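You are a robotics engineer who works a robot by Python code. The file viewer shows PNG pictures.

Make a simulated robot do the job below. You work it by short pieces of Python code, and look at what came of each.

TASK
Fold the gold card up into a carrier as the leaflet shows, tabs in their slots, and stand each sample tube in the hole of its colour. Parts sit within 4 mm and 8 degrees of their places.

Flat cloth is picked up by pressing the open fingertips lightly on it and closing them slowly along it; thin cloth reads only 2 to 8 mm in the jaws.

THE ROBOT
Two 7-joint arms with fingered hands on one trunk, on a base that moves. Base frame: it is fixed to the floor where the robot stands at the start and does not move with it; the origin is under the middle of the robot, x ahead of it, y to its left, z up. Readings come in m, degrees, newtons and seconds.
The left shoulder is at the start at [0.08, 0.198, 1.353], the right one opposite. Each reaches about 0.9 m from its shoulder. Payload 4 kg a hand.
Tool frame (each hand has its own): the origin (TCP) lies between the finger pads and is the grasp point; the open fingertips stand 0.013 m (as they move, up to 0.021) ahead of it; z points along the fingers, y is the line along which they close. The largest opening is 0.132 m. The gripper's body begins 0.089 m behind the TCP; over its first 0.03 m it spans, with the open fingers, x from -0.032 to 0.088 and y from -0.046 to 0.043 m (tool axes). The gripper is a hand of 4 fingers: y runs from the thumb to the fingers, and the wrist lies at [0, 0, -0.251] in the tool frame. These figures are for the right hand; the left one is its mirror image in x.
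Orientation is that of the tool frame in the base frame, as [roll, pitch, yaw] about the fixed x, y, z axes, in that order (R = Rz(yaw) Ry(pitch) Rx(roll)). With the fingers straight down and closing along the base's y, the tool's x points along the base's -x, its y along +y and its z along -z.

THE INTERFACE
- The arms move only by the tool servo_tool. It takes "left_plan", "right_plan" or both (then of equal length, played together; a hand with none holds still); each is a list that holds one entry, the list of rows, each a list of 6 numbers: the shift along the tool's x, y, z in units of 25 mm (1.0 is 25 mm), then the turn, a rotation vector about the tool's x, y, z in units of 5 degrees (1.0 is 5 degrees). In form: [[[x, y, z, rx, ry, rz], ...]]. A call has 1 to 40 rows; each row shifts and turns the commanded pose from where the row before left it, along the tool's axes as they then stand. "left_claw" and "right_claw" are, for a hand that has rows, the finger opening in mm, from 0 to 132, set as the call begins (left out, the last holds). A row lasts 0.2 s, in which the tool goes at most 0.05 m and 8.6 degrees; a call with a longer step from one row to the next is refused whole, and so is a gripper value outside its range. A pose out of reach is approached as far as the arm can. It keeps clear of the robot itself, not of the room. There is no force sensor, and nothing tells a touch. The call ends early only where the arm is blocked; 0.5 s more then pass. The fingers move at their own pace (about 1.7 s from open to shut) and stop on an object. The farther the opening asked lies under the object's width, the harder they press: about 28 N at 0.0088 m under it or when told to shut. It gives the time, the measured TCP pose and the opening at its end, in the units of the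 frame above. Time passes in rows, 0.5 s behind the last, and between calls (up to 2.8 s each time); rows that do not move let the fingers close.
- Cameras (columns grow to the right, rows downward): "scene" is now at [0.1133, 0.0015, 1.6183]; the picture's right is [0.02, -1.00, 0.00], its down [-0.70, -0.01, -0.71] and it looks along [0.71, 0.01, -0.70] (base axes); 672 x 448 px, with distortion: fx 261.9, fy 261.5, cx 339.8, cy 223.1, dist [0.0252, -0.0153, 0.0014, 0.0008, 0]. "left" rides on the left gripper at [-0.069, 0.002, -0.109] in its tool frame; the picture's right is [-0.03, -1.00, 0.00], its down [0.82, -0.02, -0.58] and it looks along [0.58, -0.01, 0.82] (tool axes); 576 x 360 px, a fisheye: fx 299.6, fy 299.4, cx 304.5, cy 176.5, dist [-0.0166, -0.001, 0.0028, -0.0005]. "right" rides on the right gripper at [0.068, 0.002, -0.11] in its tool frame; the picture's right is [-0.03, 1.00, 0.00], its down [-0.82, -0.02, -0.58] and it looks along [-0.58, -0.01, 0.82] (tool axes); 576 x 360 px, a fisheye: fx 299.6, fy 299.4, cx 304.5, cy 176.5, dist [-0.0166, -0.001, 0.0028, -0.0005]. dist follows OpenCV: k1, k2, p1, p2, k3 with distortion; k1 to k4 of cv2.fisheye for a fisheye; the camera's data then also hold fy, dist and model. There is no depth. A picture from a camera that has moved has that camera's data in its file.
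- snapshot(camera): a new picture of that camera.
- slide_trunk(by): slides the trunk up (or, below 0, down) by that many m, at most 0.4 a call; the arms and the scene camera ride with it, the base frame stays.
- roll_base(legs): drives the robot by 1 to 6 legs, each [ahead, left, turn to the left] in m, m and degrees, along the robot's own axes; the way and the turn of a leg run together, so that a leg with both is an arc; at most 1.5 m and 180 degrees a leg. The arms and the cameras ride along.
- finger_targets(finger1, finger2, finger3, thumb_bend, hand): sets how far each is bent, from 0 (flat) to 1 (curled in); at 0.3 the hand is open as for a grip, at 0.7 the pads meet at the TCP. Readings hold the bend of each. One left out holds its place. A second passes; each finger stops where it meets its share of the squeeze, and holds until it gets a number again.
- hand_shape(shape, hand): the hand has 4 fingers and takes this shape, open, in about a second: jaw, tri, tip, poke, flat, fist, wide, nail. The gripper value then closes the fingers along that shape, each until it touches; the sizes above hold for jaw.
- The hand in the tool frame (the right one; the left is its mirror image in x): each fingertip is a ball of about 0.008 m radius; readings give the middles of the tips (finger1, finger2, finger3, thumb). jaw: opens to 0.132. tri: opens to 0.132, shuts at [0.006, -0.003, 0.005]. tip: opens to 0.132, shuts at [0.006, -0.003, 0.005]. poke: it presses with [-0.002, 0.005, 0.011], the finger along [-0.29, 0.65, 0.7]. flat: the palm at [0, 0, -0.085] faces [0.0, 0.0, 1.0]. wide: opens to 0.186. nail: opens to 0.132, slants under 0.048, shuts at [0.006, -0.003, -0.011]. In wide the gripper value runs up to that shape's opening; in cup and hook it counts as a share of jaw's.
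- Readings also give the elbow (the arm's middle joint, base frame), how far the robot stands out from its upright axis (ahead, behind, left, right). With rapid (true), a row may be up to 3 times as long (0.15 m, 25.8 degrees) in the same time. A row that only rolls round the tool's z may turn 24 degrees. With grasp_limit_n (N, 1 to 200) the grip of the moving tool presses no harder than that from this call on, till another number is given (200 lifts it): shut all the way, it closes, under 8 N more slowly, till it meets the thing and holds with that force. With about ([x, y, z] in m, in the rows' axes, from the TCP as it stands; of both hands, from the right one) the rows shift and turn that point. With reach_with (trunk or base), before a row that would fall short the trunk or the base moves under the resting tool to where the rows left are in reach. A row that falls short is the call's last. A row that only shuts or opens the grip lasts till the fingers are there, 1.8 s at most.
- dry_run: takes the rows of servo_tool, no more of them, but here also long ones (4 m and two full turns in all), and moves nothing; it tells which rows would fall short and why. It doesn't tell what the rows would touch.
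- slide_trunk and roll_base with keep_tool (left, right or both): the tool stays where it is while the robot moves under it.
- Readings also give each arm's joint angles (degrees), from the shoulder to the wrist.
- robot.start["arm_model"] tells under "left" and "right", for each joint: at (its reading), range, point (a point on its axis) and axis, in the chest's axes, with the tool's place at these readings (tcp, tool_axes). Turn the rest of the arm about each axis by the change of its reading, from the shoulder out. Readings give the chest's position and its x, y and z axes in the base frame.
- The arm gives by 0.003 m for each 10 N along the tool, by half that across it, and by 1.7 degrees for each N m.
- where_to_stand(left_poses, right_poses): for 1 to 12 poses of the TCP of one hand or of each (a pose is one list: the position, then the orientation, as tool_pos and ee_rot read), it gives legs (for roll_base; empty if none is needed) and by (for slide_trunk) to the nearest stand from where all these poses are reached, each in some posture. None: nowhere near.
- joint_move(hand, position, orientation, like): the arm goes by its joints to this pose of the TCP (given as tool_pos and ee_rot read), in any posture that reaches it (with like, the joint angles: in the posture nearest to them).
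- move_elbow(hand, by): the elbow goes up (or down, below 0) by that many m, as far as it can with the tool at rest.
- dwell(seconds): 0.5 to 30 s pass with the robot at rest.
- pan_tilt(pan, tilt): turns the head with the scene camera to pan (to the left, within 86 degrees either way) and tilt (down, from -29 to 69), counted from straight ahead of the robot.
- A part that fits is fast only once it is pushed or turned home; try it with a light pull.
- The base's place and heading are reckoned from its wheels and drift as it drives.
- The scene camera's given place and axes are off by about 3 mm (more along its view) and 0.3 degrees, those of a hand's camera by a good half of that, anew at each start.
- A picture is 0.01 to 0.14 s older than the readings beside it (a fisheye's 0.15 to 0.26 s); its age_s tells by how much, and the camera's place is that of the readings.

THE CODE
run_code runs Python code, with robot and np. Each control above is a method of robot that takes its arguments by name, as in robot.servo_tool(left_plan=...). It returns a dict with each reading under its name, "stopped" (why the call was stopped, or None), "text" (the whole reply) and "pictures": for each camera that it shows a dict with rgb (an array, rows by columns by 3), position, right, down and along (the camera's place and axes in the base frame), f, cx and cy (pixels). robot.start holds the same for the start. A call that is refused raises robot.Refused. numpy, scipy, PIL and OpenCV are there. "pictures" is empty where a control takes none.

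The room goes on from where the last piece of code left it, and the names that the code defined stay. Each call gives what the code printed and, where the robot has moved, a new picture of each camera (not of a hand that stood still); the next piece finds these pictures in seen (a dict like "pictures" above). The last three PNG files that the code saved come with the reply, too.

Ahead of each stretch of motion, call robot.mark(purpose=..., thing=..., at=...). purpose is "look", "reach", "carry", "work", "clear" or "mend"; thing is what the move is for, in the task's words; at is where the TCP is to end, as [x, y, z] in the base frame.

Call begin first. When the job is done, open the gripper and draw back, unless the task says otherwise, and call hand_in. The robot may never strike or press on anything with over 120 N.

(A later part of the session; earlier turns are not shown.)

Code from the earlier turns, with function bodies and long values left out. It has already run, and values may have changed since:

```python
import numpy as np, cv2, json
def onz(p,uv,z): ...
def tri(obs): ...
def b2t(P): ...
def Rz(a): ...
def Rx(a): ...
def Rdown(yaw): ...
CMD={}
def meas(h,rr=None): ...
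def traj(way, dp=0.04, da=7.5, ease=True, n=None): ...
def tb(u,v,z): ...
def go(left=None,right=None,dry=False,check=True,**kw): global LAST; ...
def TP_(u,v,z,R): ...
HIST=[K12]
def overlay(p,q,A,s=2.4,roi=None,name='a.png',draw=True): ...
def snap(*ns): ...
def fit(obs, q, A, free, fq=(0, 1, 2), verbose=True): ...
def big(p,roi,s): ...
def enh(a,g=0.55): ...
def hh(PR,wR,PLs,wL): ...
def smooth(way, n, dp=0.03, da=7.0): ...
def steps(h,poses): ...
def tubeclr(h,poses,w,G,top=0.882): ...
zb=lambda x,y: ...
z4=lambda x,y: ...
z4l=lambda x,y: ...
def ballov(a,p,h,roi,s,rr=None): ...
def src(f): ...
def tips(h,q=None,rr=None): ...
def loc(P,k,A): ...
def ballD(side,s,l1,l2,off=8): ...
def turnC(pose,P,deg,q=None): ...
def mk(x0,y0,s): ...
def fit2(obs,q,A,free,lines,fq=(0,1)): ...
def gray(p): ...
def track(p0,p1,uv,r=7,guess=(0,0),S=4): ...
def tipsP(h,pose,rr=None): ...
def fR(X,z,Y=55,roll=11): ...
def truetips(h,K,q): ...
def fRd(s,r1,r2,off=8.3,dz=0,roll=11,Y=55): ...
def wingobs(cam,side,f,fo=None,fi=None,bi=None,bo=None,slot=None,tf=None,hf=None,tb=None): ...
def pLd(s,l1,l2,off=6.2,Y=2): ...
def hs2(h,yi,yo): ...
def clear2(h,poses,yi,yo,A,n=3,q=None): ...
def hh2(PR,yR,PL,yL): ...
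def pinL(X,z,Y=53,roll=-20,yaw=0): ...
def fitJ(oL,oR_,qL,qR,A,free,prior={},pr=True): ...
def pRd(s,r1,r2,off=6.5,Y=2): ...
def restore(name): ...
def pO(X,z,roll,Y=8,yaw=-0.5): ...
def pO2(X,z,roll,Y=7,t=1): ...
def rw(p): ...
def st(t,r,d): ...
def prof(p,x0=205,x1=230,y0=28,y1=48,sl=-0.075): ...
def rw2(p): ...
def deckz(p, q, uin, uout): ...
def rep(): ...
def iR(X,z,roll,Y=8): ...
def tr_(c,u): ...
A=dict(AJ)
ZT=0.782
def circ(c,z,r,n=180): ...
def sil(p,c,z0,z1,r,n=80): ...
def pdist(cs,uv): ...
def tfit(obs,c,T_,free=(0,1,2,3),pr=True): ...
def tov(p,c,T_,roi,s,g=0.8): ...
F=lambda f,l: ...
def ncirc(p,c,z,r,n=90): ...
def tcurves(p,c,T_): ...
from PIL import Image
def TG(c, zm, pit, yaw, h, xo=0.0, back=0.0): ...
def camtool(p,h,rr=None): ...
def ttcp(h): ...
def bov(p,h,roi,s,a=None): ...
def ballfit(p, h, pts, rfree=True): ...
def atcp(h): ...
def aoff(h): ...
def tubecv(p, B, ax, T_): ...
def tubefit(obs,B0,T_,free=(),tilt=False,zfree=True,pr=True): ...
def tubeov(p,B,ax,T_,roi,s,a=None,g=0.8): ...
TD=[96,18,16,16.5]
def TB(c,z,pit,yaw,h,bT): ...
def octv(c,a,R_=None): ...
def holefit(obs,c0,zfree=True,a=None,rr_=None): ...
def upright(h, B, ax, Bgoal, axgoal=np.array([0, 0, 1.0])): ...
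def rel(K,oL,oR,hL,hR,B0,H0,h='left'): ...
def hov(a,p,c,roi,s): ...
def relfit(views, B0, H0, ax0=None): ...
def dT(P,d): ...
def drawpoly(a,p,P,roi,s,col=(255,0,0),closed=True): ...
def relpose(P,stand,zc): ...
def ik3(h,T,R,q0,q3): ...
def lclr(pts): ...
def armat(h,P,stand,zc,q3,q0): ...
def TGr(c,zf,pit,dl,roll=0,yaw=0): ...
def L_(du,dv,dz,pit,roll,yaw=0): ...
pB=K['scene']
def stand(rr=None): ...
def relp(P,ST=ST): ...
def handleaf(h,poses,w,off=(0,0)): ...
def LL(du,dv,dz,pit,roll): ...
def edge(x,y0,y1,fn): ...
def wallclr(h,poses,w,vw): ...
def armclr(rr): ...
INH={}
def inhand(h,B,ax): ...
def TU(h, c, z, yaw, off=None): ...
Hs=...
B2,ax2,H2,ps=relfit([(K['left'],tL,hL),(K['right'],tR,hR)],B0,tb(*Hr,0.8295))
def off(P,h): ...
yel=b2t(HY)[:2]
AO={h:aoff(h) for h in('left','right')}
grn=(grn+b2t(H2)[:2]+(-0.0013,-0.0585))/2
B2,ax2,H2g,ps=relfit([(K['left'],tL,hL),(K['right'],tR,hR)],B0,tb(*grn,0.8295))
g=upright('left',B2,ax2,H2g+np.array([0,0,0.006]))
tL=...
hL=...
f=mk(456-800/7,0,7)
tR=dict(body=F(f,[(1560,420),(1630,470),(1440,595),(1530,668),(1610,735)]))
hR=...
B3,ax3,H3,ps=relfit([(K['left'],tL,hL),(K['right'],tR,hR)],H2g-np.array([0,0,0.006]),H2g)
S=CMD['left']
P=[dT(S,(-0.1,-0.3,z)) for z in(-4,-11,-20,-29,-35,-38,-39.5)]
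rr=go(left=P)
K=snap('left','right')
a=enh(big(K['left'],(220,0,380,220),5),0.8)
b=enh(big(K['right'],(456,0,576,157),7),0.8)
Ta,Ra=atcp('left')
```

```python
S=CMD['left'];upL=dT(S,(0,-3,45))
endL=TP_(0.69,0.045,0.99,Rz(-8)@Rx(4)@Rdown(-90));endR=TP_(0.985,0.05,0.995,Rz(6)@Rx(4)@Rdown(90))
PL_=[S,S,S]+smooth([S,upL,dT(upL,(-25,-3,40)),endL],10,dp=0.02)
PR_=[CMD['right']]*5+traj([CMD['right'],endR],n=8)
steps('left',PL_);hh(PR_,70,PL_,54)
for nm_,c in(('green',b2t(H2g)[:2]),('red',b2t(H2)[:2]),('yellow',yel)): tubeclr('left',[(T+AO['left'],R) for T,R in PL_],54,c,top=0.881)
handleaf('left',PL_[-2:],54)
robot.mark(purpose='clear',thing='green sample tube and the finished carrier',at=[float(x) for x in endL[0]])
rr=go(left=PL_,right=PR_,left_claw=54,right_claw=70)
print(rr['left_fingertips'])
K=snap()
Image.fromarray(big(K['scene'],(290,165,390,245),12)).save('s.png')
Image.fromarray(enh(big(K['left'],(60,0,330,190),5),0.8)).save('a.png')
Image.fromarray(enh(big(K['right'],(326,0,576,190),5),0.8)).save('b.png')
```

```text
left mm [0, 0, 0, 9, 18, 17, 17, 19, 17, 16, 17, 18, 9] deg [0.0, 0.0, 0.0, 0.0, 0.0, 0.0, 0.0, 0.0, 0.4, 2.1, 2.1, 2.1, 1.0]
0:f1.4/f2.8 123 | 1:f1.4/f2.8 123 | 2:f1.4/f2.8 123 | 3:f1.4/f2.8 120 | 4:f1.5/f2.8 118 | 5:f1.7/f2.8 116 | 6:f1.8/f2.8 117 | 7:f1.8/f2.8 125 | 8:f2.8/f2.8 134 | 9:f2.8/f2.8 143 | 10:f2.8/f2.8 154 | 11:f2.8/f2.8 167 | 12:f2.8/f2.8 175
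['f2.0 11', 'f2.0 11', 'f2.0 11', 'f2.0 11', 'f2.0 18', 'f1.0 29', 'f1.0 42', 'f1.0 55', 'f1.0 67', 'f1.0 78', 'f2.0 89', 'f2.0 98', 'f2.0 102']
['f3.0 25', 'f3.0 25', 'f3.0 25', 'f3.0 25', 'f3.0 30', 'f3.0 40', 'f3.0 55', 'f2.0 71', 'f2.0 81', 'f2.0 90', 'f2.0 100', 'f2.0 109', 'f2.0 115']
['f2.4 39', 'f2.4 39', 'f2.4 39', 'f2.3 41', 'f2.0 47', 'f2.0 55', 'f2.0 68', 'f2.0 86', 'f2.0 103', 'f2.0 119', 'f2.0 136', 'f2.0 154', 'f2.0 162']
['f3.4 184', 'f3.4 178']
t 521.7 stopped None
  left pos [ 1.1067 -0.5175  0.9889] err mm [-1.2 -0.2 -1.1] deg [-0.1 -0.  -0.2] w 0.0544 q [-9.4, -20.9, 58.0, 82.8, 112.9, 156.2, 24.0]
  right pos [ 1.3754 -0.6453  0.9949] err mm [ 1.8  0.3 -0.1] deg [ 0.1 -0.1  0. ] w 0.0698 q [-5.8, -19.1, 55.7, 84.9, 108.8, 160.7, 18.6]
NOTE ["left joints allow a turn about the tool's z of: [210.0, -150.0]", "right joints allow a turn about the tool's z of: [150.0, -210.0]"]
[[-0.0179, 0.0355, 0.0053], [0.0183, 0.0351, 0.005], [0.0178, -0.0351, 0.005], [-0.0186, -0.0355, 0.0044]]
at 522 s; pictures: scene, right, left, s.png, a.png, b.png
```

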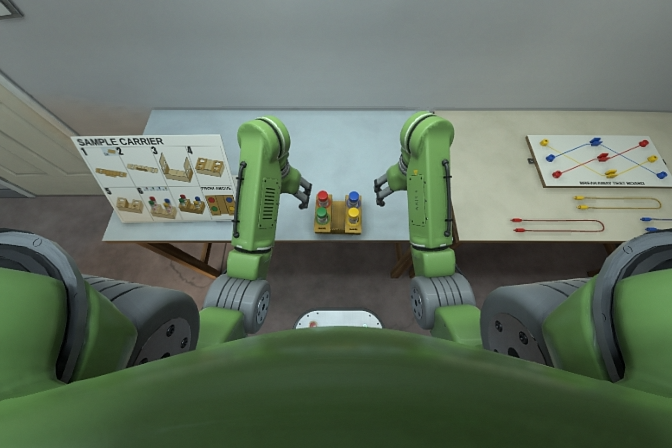

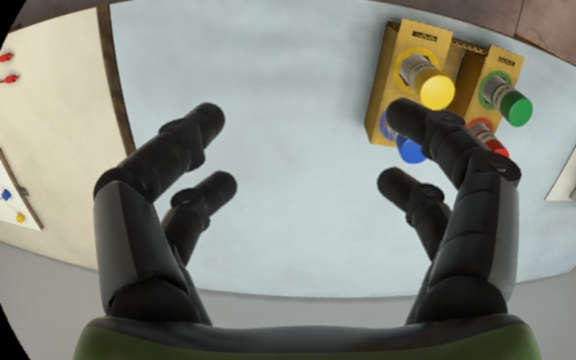

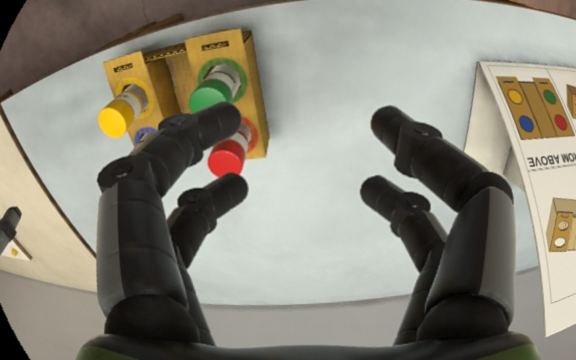

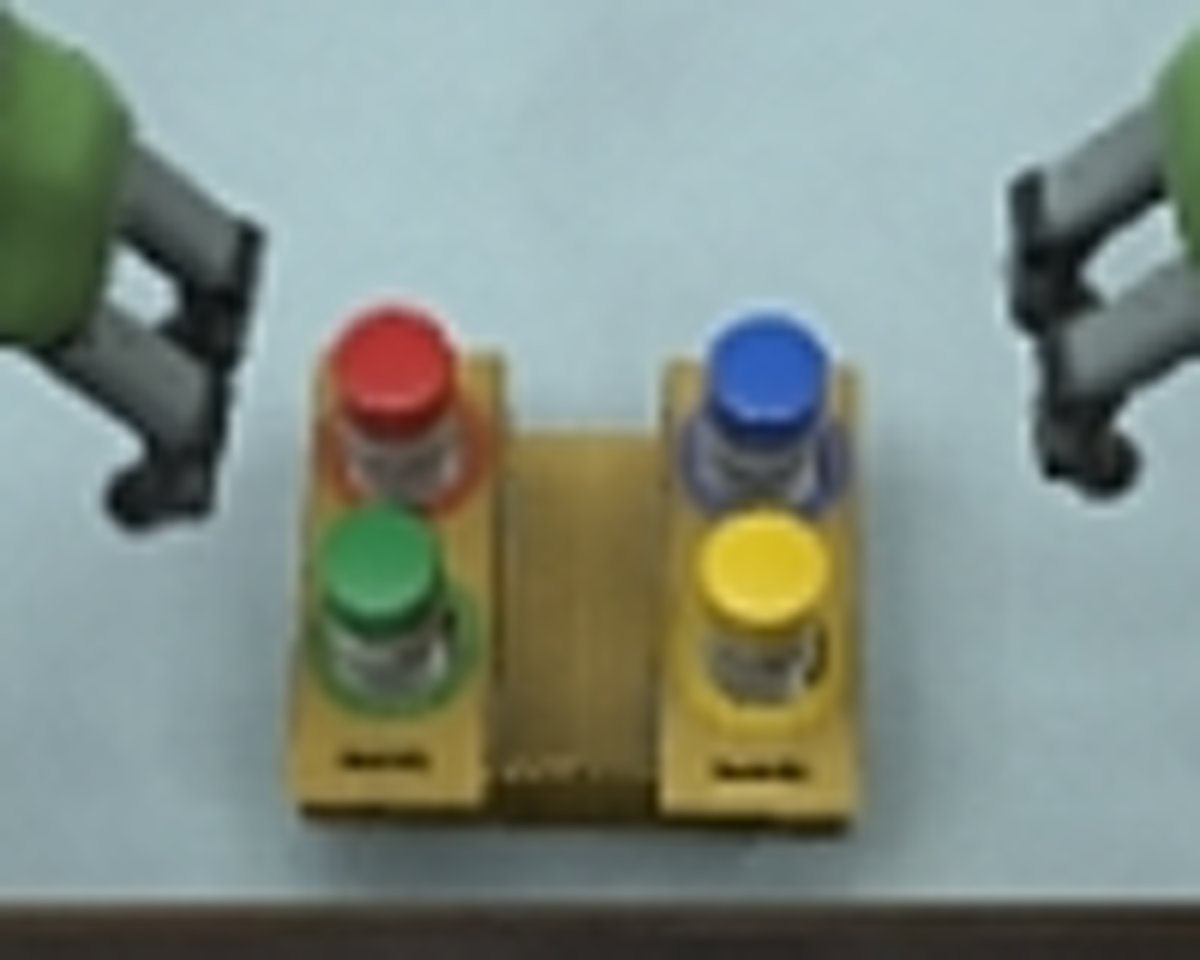

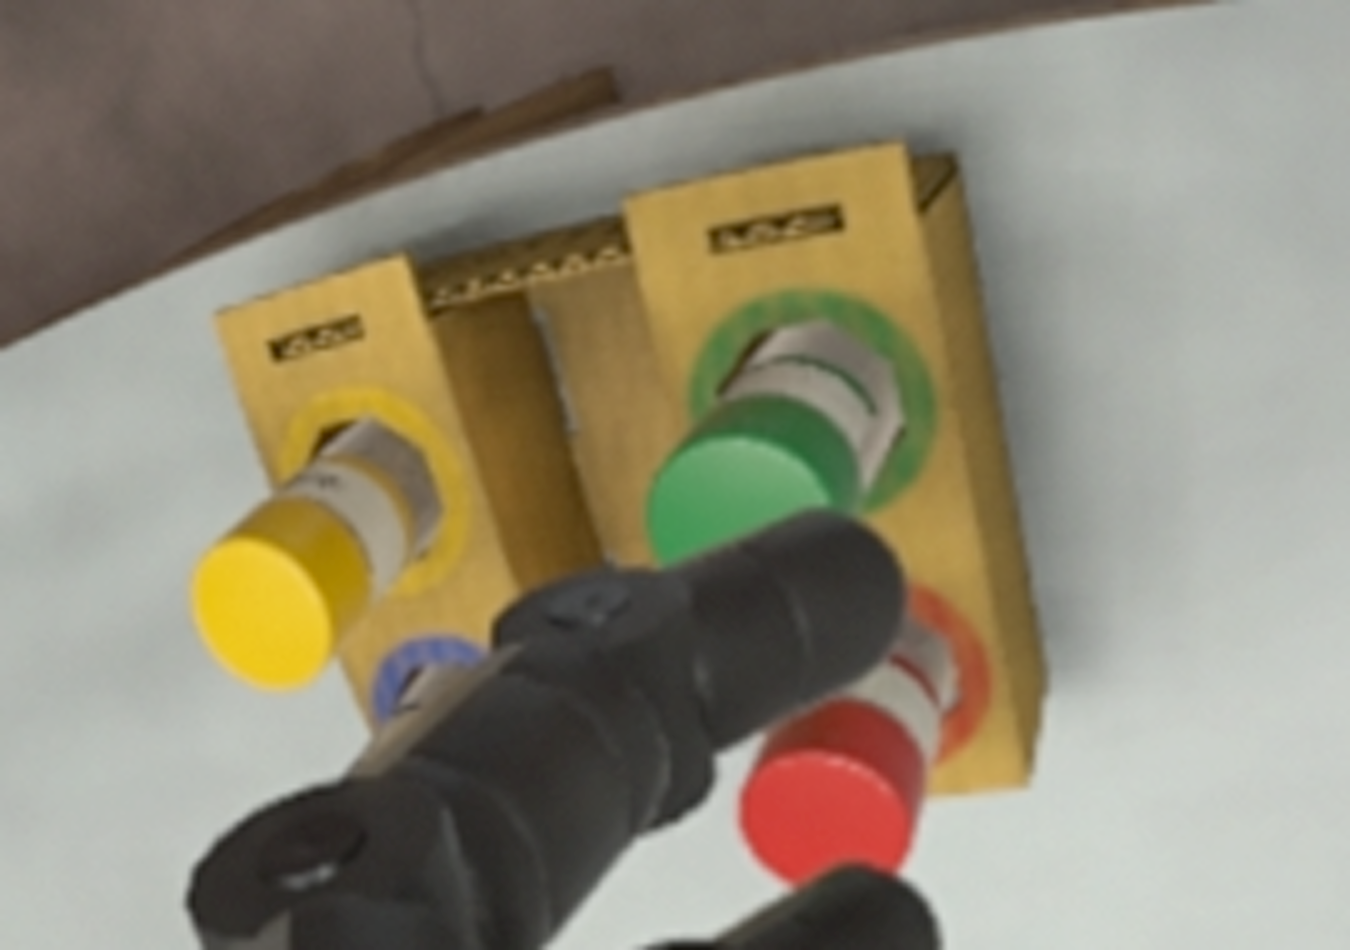

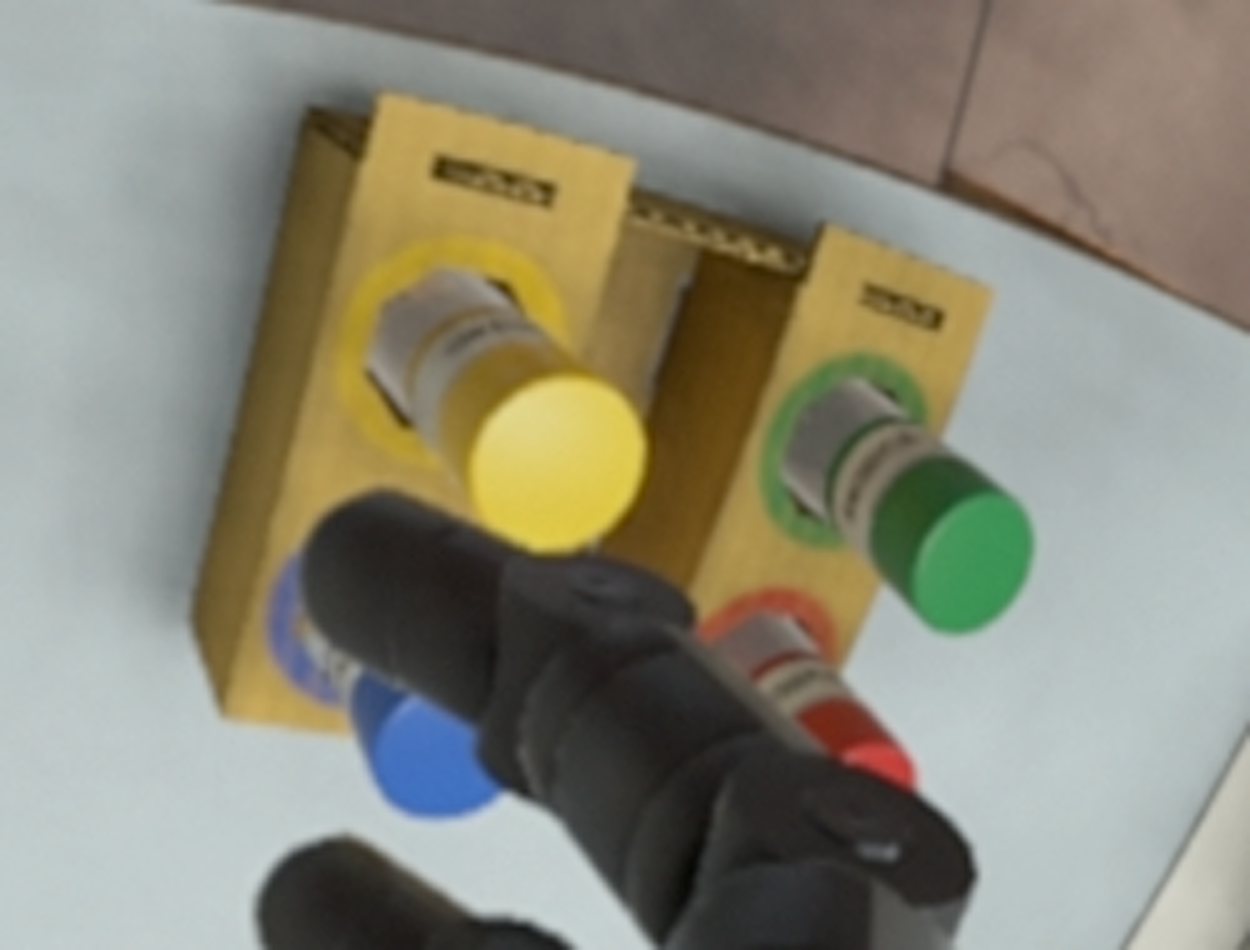

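```python
fs=mk(290,165,12);fl=mk(60,0,5);fr=mk(326,0,5)
caps=dict(red=[(K['scene'],fs(392,360)),(K['left'],fl(825,821))],green=[(K['scene'],fs(380,559)),(K['right'],fr(973,562)),(K['left'],fl(740,515))],
 yellow=[(K['scene'],fs(765,562)),(K['right'],fr(558,465)),(K['left'],fl(262,613))],blue=[(K['scene'],fs(768,369)),(K['right'],fr(447,752))])
rings=dict(green=[(K['scene'],fs(392,643)),(K['right'],fr(846,451)),(K['left'],fl(813,405))],yellow=[(K['scene'],fs(759,655)),(K['right'],fr(450,352)),(K['left'],fl(375,493))])
for k,o in caps.items():
    X,e=tri([(p,np.array(u)) for p,u in o]);print(k,'cap',b2t(X).round(4),np.abs(e).max())
for k,o in rings.items():
    X,e=tri([(p,np.array(u)) for p,u in o]);print(k,'ring',b2t(X).round(4),np.abs(e).max())
print(A);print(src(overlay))
p=K['scene'];Image.fromarray(enh(big(p,(60,100,260,250),6),0.9)).save('s.png')
```

```text
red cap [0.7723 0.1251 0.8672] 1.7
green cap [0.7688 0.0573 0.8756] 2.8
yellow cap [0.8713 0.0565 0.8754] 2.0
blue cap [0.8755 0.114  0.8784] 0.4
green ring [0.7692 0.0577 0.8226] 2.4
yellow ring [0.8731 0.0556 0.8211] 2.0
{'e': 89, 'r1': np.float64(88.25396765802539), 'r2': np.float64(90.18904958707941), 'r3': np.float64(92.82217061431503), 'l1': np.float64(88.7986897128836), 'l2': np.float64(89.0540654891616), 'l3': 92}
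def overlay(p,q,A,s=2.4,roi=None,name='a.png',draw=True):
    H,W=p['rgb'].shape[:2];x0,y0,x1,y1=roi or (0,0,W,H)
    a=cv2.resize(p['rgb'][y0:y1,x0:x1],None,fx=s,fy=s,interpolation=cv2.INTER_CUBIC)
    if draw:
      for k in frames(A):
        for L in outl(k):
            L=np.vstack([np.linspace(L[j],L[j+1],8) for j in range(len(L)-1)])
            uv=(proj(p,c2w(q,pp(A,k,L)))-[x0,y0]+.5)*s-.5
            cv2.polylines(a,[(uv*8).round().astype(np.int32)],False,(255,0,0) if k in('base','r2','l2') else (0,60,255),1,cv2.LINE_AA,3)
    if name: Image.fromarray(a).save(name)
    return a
at 522 s; pictures: s.png
```

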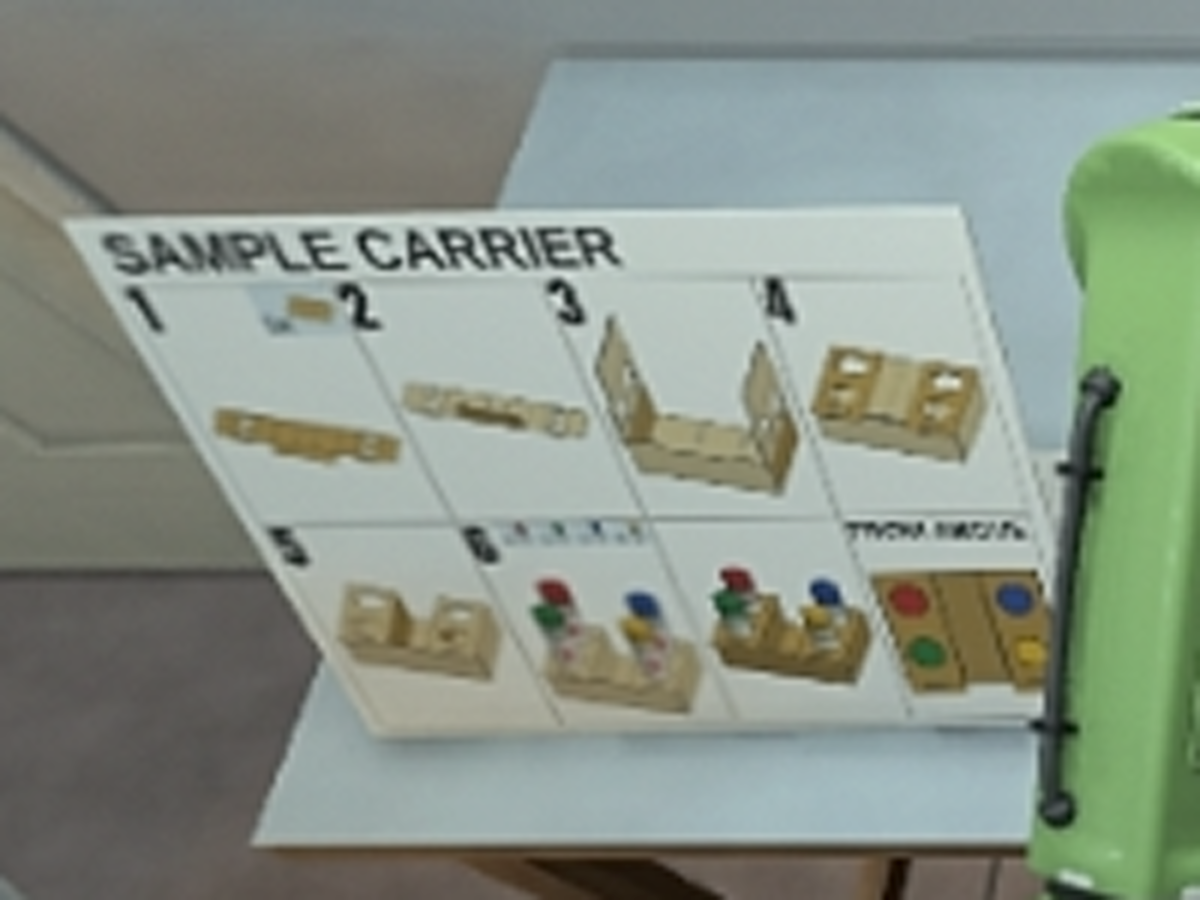

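```python
pR515=[k for k in HIST if 'scene' in k and 'right' in k][-2]['right']
f=mk(376,0,6)
chk={'yellow':(pR515,dict(top=F(f,[(660,380),(690,285),(790,226),(870,260),(897,340),(860,445),(760,503),(685,468)]),capb=F(f,[(587,310),(620,225),(700,181)]),cap=F(f,[(620,395),(780,205)]),body=F(f,[(490,285),(540,335),(600,100),(680,147)])),
  dict(ring=F(f,[(398,205),(425,105),(490,42),(570,24),(660,55),(710,135),(420,300),(520,372)]),v=F(f,[(555,72),(645,102),(470,120),(440,215),(478,305)])),yel),
 'blue':(pR515,dict(top=F(f,[(495,765),(540,712),(620,685),(680,710),(699,765),(675,830),(630,872)]),capb=F(f,[(435,690),(480,632),(560,609)]),cap=F(f,[(630,655),(670,695),(460,725)]),body=F(f,[(345,630),(520,520),(565,580)])),
  dict(ring=F(f,[(272,600),(295,520),(360,455),(450,430),(535,460),(578,550)]),v=F(f,[(430,473),(505,492),(345,520),(308,595)])),Hs['blue']),
 'red':(pR515,dict(top=F(f,[(988,940),(1020,865),(1100,812),(1143,850),(1110,930),(1025,980)]),capb=F(f,[(935,860),(965,790),(1040,745)]),cap=F(f,[(960,915),(1090,780)]),body=F(f,[(860,790),(905,840),(975,650),(1020,705)])),
  dict(ring=F(f,[(790,750),(815,675),(875,605),(940,580),(995,610),(1005,660),(815,810),(865,827)]),v=F(f,[(922,613),(975,635),(860,655),(820,730),(835,785)])),b2t(H2)[:2]),
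 'green':(K['right'],dict(top=F(fr,[(912,580),(935,520),(990,491),(1033,540),(1005,605),(955,633)]),capb=F(fr,[(868,545),(890,485),(940,456)]),cap=F(fr,[(890,585),(975,472)]),body=F(fr,[(810,510),(845,542),(890,398),(925,432)])),
  dict(ring=F(fr,[(760,470),(780,405),(830,360),(865,352),(910,375),(928,415),(780,525),(825,549)]),v=F(fr,[(858,378),(895,393),(808,405),(780,460),(793,513)])),grn)}
for k,(p,tp,hp,c) in chk.items():
    print(k);B_,ax_,H_,_=relfit([(p,tp,hp)],tb(*c,0.784),tb(*c,0.8285))
    m=B_+ax_*(H_[2]-B_[2]);print('   at deck: off %.1f mm, tilt %.1f deg, depth %.1f mm'%(np.linalg.norm((m-H_)[:2])*1000,np.degrees(np.arccos(ax_[2])),(H_[2]-B_[2])*1000))
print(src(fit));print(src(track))
```

```text
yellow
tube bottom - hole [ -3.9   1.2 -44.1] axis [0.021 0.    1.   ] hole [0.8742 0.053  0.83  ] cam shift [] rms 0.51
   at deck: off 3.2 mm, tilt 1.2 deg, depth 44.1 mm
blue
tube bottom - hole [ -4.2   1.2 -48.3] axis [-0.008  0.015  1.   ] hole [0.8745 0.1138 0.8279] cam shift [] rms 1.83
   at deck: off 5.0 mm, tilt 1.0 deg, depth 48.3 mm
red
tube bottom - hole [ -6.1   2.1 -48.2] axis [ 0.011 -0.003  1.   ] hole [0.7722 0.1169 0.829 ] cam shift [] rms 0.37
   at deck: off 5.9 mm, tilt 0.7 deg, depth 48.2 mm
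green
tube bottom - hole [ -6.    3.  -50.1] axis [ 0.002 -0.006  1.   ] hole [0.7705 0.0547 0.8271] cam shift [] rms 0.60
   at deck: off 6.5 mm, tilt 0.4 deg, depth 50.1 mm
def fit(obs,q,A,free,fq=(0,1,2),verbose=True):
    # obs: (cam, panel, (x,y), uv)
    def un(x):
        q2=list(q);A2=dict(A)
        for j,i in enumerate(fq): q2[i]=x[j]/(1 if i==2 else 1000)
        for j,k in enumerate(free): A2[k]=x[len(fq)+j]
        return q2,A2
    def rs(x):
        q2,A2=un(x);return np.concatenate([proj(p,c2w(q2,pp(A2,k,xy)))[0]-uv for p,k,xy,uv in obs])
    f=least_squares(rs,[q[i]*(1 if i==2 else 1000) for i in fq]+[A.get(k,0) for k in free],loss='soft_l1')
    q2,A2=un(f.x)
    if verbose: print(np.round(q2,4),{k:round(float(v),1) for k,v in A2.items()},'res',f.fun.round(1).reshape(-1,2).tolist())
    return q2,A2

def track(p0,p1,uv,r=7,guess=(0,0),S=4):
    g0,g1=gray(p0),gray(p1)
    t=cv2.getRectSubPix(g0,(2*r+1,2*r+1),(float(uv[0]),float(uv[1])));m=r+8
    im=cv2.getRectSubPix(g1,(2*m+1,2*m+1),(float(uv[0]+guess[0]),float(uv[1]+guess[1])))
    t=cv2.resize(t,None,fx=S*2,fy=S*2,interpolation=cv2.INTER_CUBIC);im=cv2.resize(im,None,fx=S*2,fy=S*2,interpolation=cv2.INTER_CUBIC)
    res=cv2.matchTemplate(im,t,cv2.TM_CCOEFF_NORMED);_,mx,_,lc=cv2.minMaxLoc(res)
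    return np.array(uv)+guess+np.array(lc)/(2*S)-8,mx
at 522 s; pictures: none, as the robot has not moved
```

```python
two={'yellow':[(K['right'],dict(top=F(fr,[(470,478),(495,410),(565,376),(625,400),(647,455),(620,520),(550,554),(490,530)]),capb=F(fr,[(442,425),(470,372),(535,350)]),body=F(fr,[(400,395),(495,292),(535,330)])),dict(ring=F(fr,[(333,360),(352,292),(400,248),(460,237),(525,260),(565,320),(355,420),(420,462)]),v=F(fr,[(437,266),(508,283),(385,303),(368,368),(402,422)]))),
   (K['left'],dict(top=F(fl,[(192,595),(210,552),(250,538),(305,565),(333,630),(315,675),(275,690),(215,655)]),capb=F(fl,[(290,498),(345,525),(370,585)]),body=F(fl,[(300,468),(330,440),(400,572),(425,535)])),dict(ring=F(fl,[(283,455),(305,405),(355,386),(415,405),(460,465),(468,530),(440,585)]),v=F(fl,[(362,417),(325,430),(415,447),(440,510)])))],
 'green':[(K['right'],chk['green'][1],chk['green'][2]),(K['left'],dict(top=F(fl,[(646,515),(670,460),(740,436),(805,462),(830,500),(660,562)]),capb=F(fl,[(725,405),(775,394),(835,425),(860,480)]),body=F(fl,[(735,380),(760,345),(870,490),(893,445)])),dict(ring=F(fl,[(688,400),(715,330),(780,292),(850,295),(910,335),(936,400),(915,470),(875,510)]),v=F(fl,[(760,332),(828,319),(887,358),(905,422),(722,388)])))],
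 'red':[(pR515,chk['red'][1],chk['red'][2]),(K['left'],dict(top=F(fl,[(739,815),(760,768),(815,751),(880,775),(910,830),(900,872),(790,882)]),capb=F(fl,[(850,700),(900,722),(924,770)]),body=F(fl,[(945,720),(930,775)])),dict(ring=F(fl,[(915,585),(965,620),(992,680),(980,730),(940,765)]),v=F(fl,[(942,640),(962,695)])))]}
for k,v in two.items():
    c=chk[k][3];print(k);B_,ax_,H_,_=relfit(v,tb(*c,0.784),tb(*c,0.8285))
    m=B_+ax_*(H_[2]-B_[2]);print('   at deck: off %.1f mm, tilt %.1f deg, depth %.1f mm'%(np.linalg.norm((m-H_)[:2])*1000,np.degrees(np.arccos(ax_[2])),(H_[2]-B_[2])*1000))
a=overlay(K['left'],[0.8185,0.0865,-1.3,0.781],A,4,(80,10,300,190),None);b=overlay(K['right'],[0.8235,0.0825,-1.4,0.7815],A,4,(345,0,565,180),None)
Image.fromarray(np.hstack([a,b])).save('a.png')
```

```text
yellow
tube bottom - hole [ -0.5   0.6 -43.3] axis [-0.017  0.005  1.   ] hole [0.8737 0.052  0.8269] cam shift [ 1.1 -5.2  4.1] rms 0.67
   at deck: off 1.5 mm, tilt 1.0 deg, depth 43.3 mm
green
tube bottom - hole [ -1.3   0.7 -43.9] axis [ 0.009 -0.001  1.   ] hole [0.7686 0.0554 0.8246] cam shift [ 1.6 -3.9  0.1] rms 0.53
   at deck: off 1.1 mm, tilt 0.5 deg, depth 43.9 mm
red
tube bottom - hole [ -1.5   0.2 -44.4] axis [ 0.013 -0.004  1.   ] hole [0.7708 0.1175 0.8276] cam shift [ 2.7 -2.8  0.5] rms 0.40
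   at deck: off 0.9 mm, tilt 0.8 deg, depth 44.4 mm
at 522 s; pictures: a.png
```

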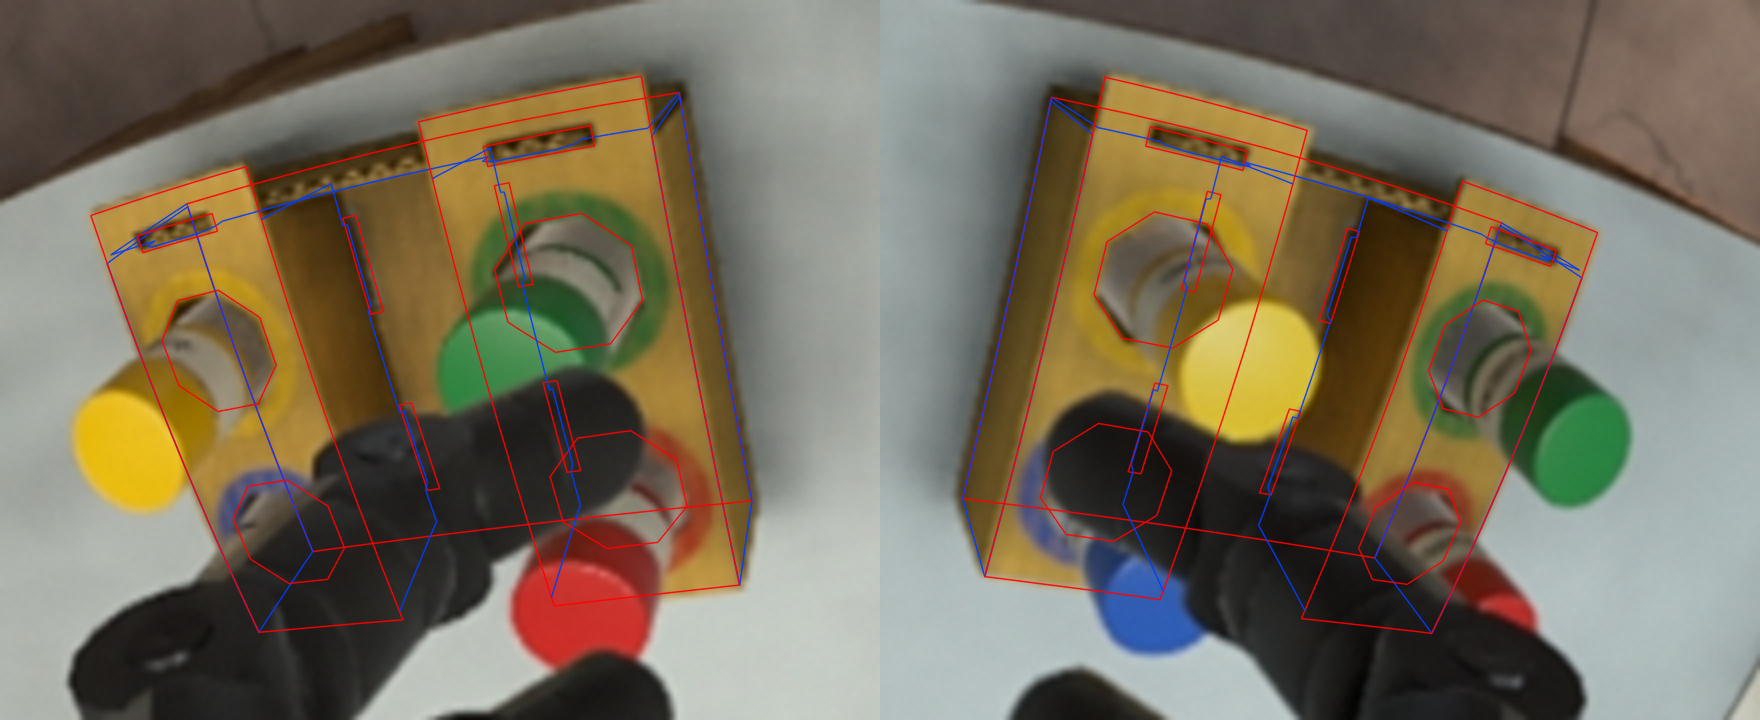

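```python
K0=K
rr=robot.dwell(seconds=4);LAST=rr
K=snap()
for h,pts in(('left',[fl(905,141),fl(623,200),fl(408,254),fl(217,313),fl(262,613),fl(825,821)]),('right',[fr(378,93),fr(637,160),fr(823,222),fr(995,288),fr(973,562),fr(437,790)])):
    print(h,[(track(K0[h],K[h],np.array(u))[0]-u).round(1).tolist() for u in pts])
f=mk(60,100,6);p=K['scene']
print('leaflet front-left foot',b2t(onz(p,np.array(f(376,736)),0.786)).round(3),'table corner',b2t(onz(p,np.array(f(251,846)),ZT)).round(3),'top right',b2t(onz(p,np.array(f(962,206)),1.045)).round(3))
f=mk(40,105,6)
print('before tubes       ',b2t(onz(pB,np.array(f(408,655)),0.786)).round(3),'table corner',b2t(onz(pB,np.array(f(277,768)),ZT)).round(3),'top right',b2t(onz(pB,np.array(f(983,103)),1.045)).round(3))
print(rr['left_width'],rr['right_width'],b2t(meas('left')[0]),b2t(meas('right')[0]))
Image.fromarray(big(p,(0,0,672,448),2)).save('s.png')
```

```text
left [[-0.9, 0.1], [-0.6, 0.1], [-0.5, 0.1], [-0.5, 0.1], [-0.4, -0.1], [-7.0, -2.5]]
right [[0.1, 0.0], [0.1, 0.0], [0.1, 0.0], [0.1, 0.0], [-0.4, 0.6], [0.0, 0.0]]
leaflet front-left foot [[0.082 0.057 0.786]] table corner [[ 0.031 -0.008  0.782]] top right [[0.493 0.215 1.045]]
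before tubes        [[0.085 0.056 0.786]] table corner [[ 0.034 -0.011  0.782]] top right [[0.495 0.214 1.045]]
0.0544 0.0698 [0.6892 0.0444 0.989 ] [0.9864 0.0514 0.9951]
at 526 s; pictures: scene, s.png
```

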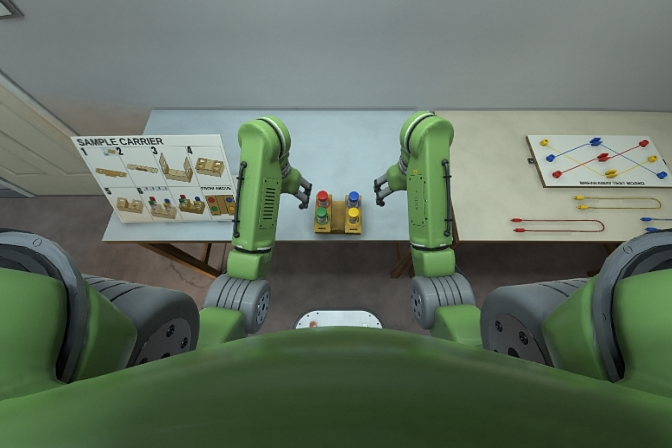

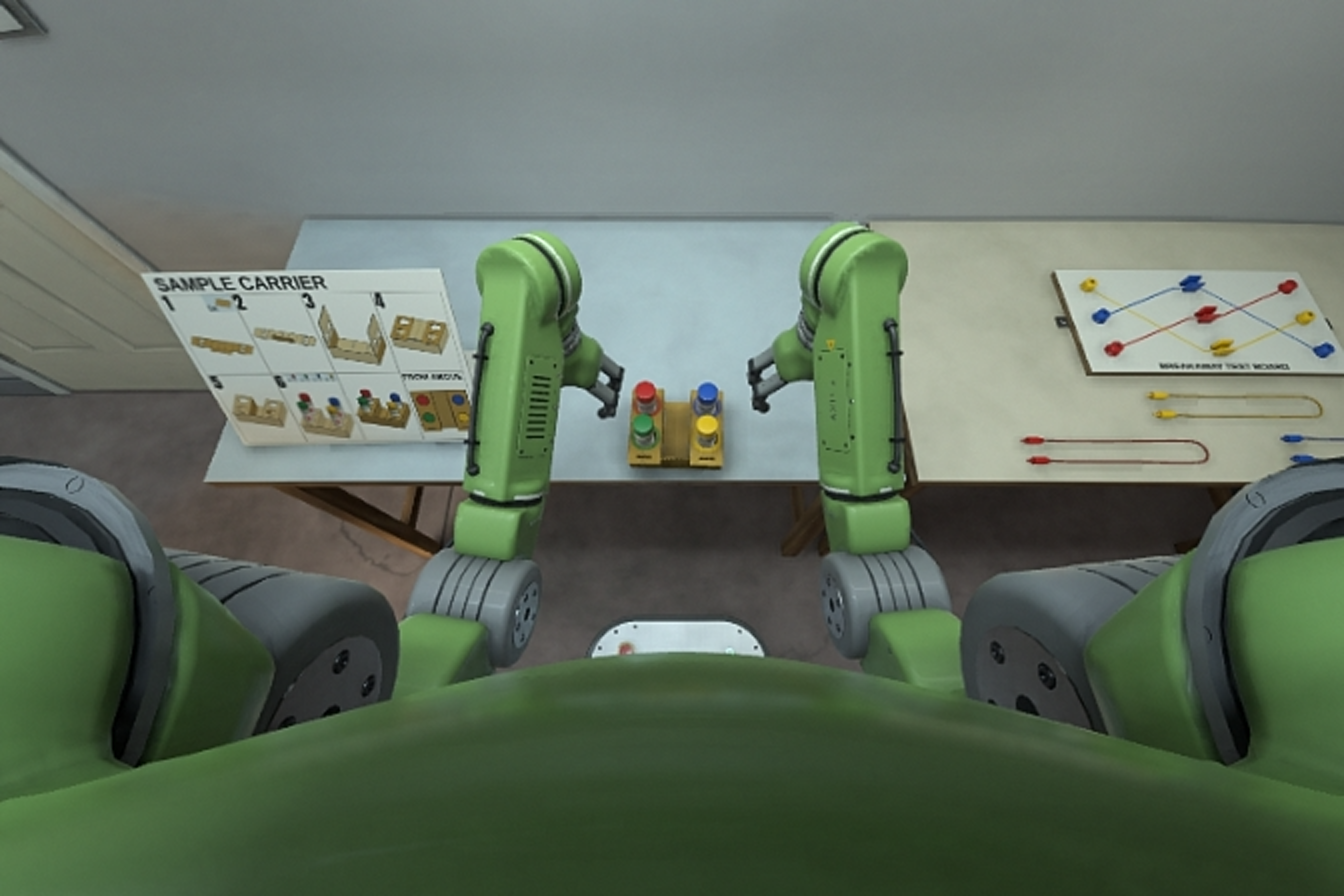

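```python
print([(track(K0['left'],K['left'],np.array(u),r=9)[0]-u).round(1).tolist() for u in (fl(745,800),fl(900,790),fl(800,745))])
Image.fromarray(np.hstack([enh(big(k['left'],(90,20,280,190),4),0.8) for k in(K0,K)])).save('a.png')
```

```text
[[-0.4, 0.1], [-0.8, -0.1], [-0.9, 0.0]]
at 526 s; pictures: a.png
```

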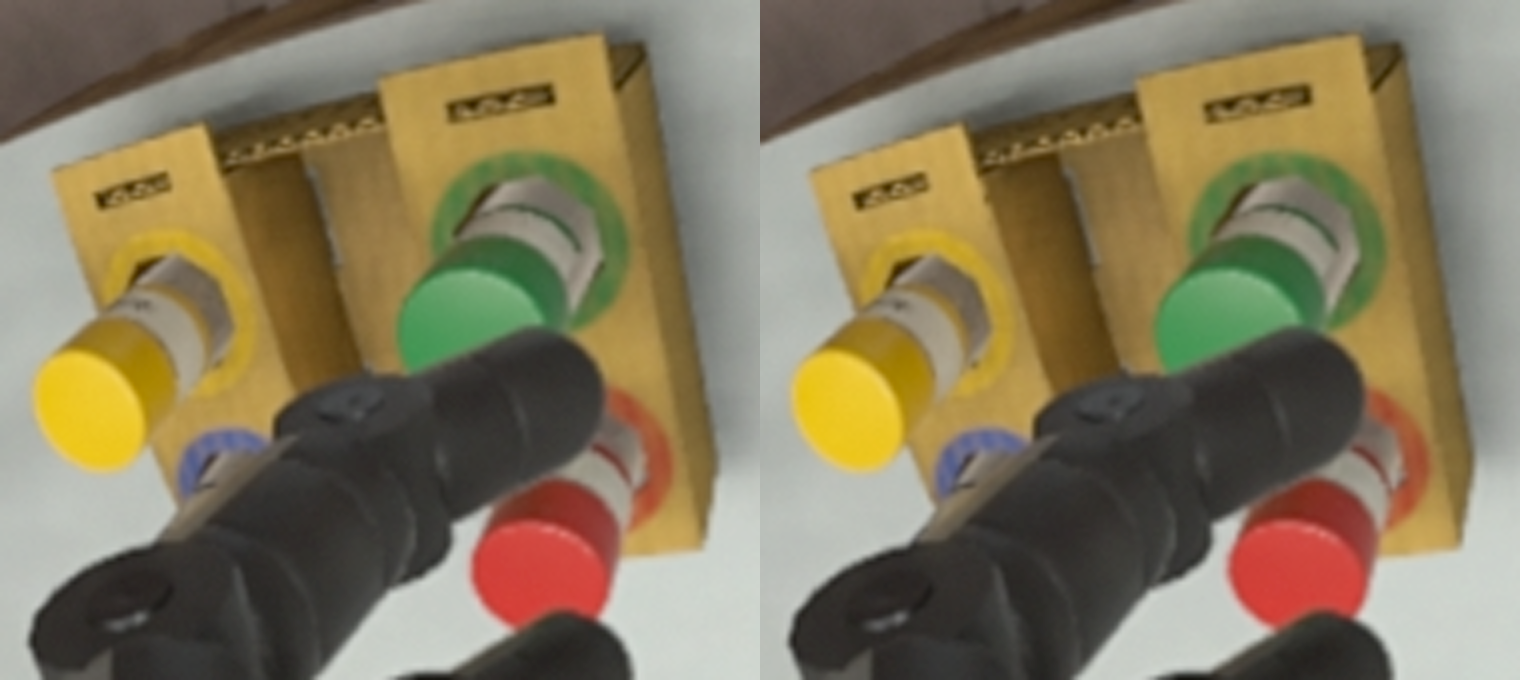

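Request:
hand_in()

```text
Handed in.
```

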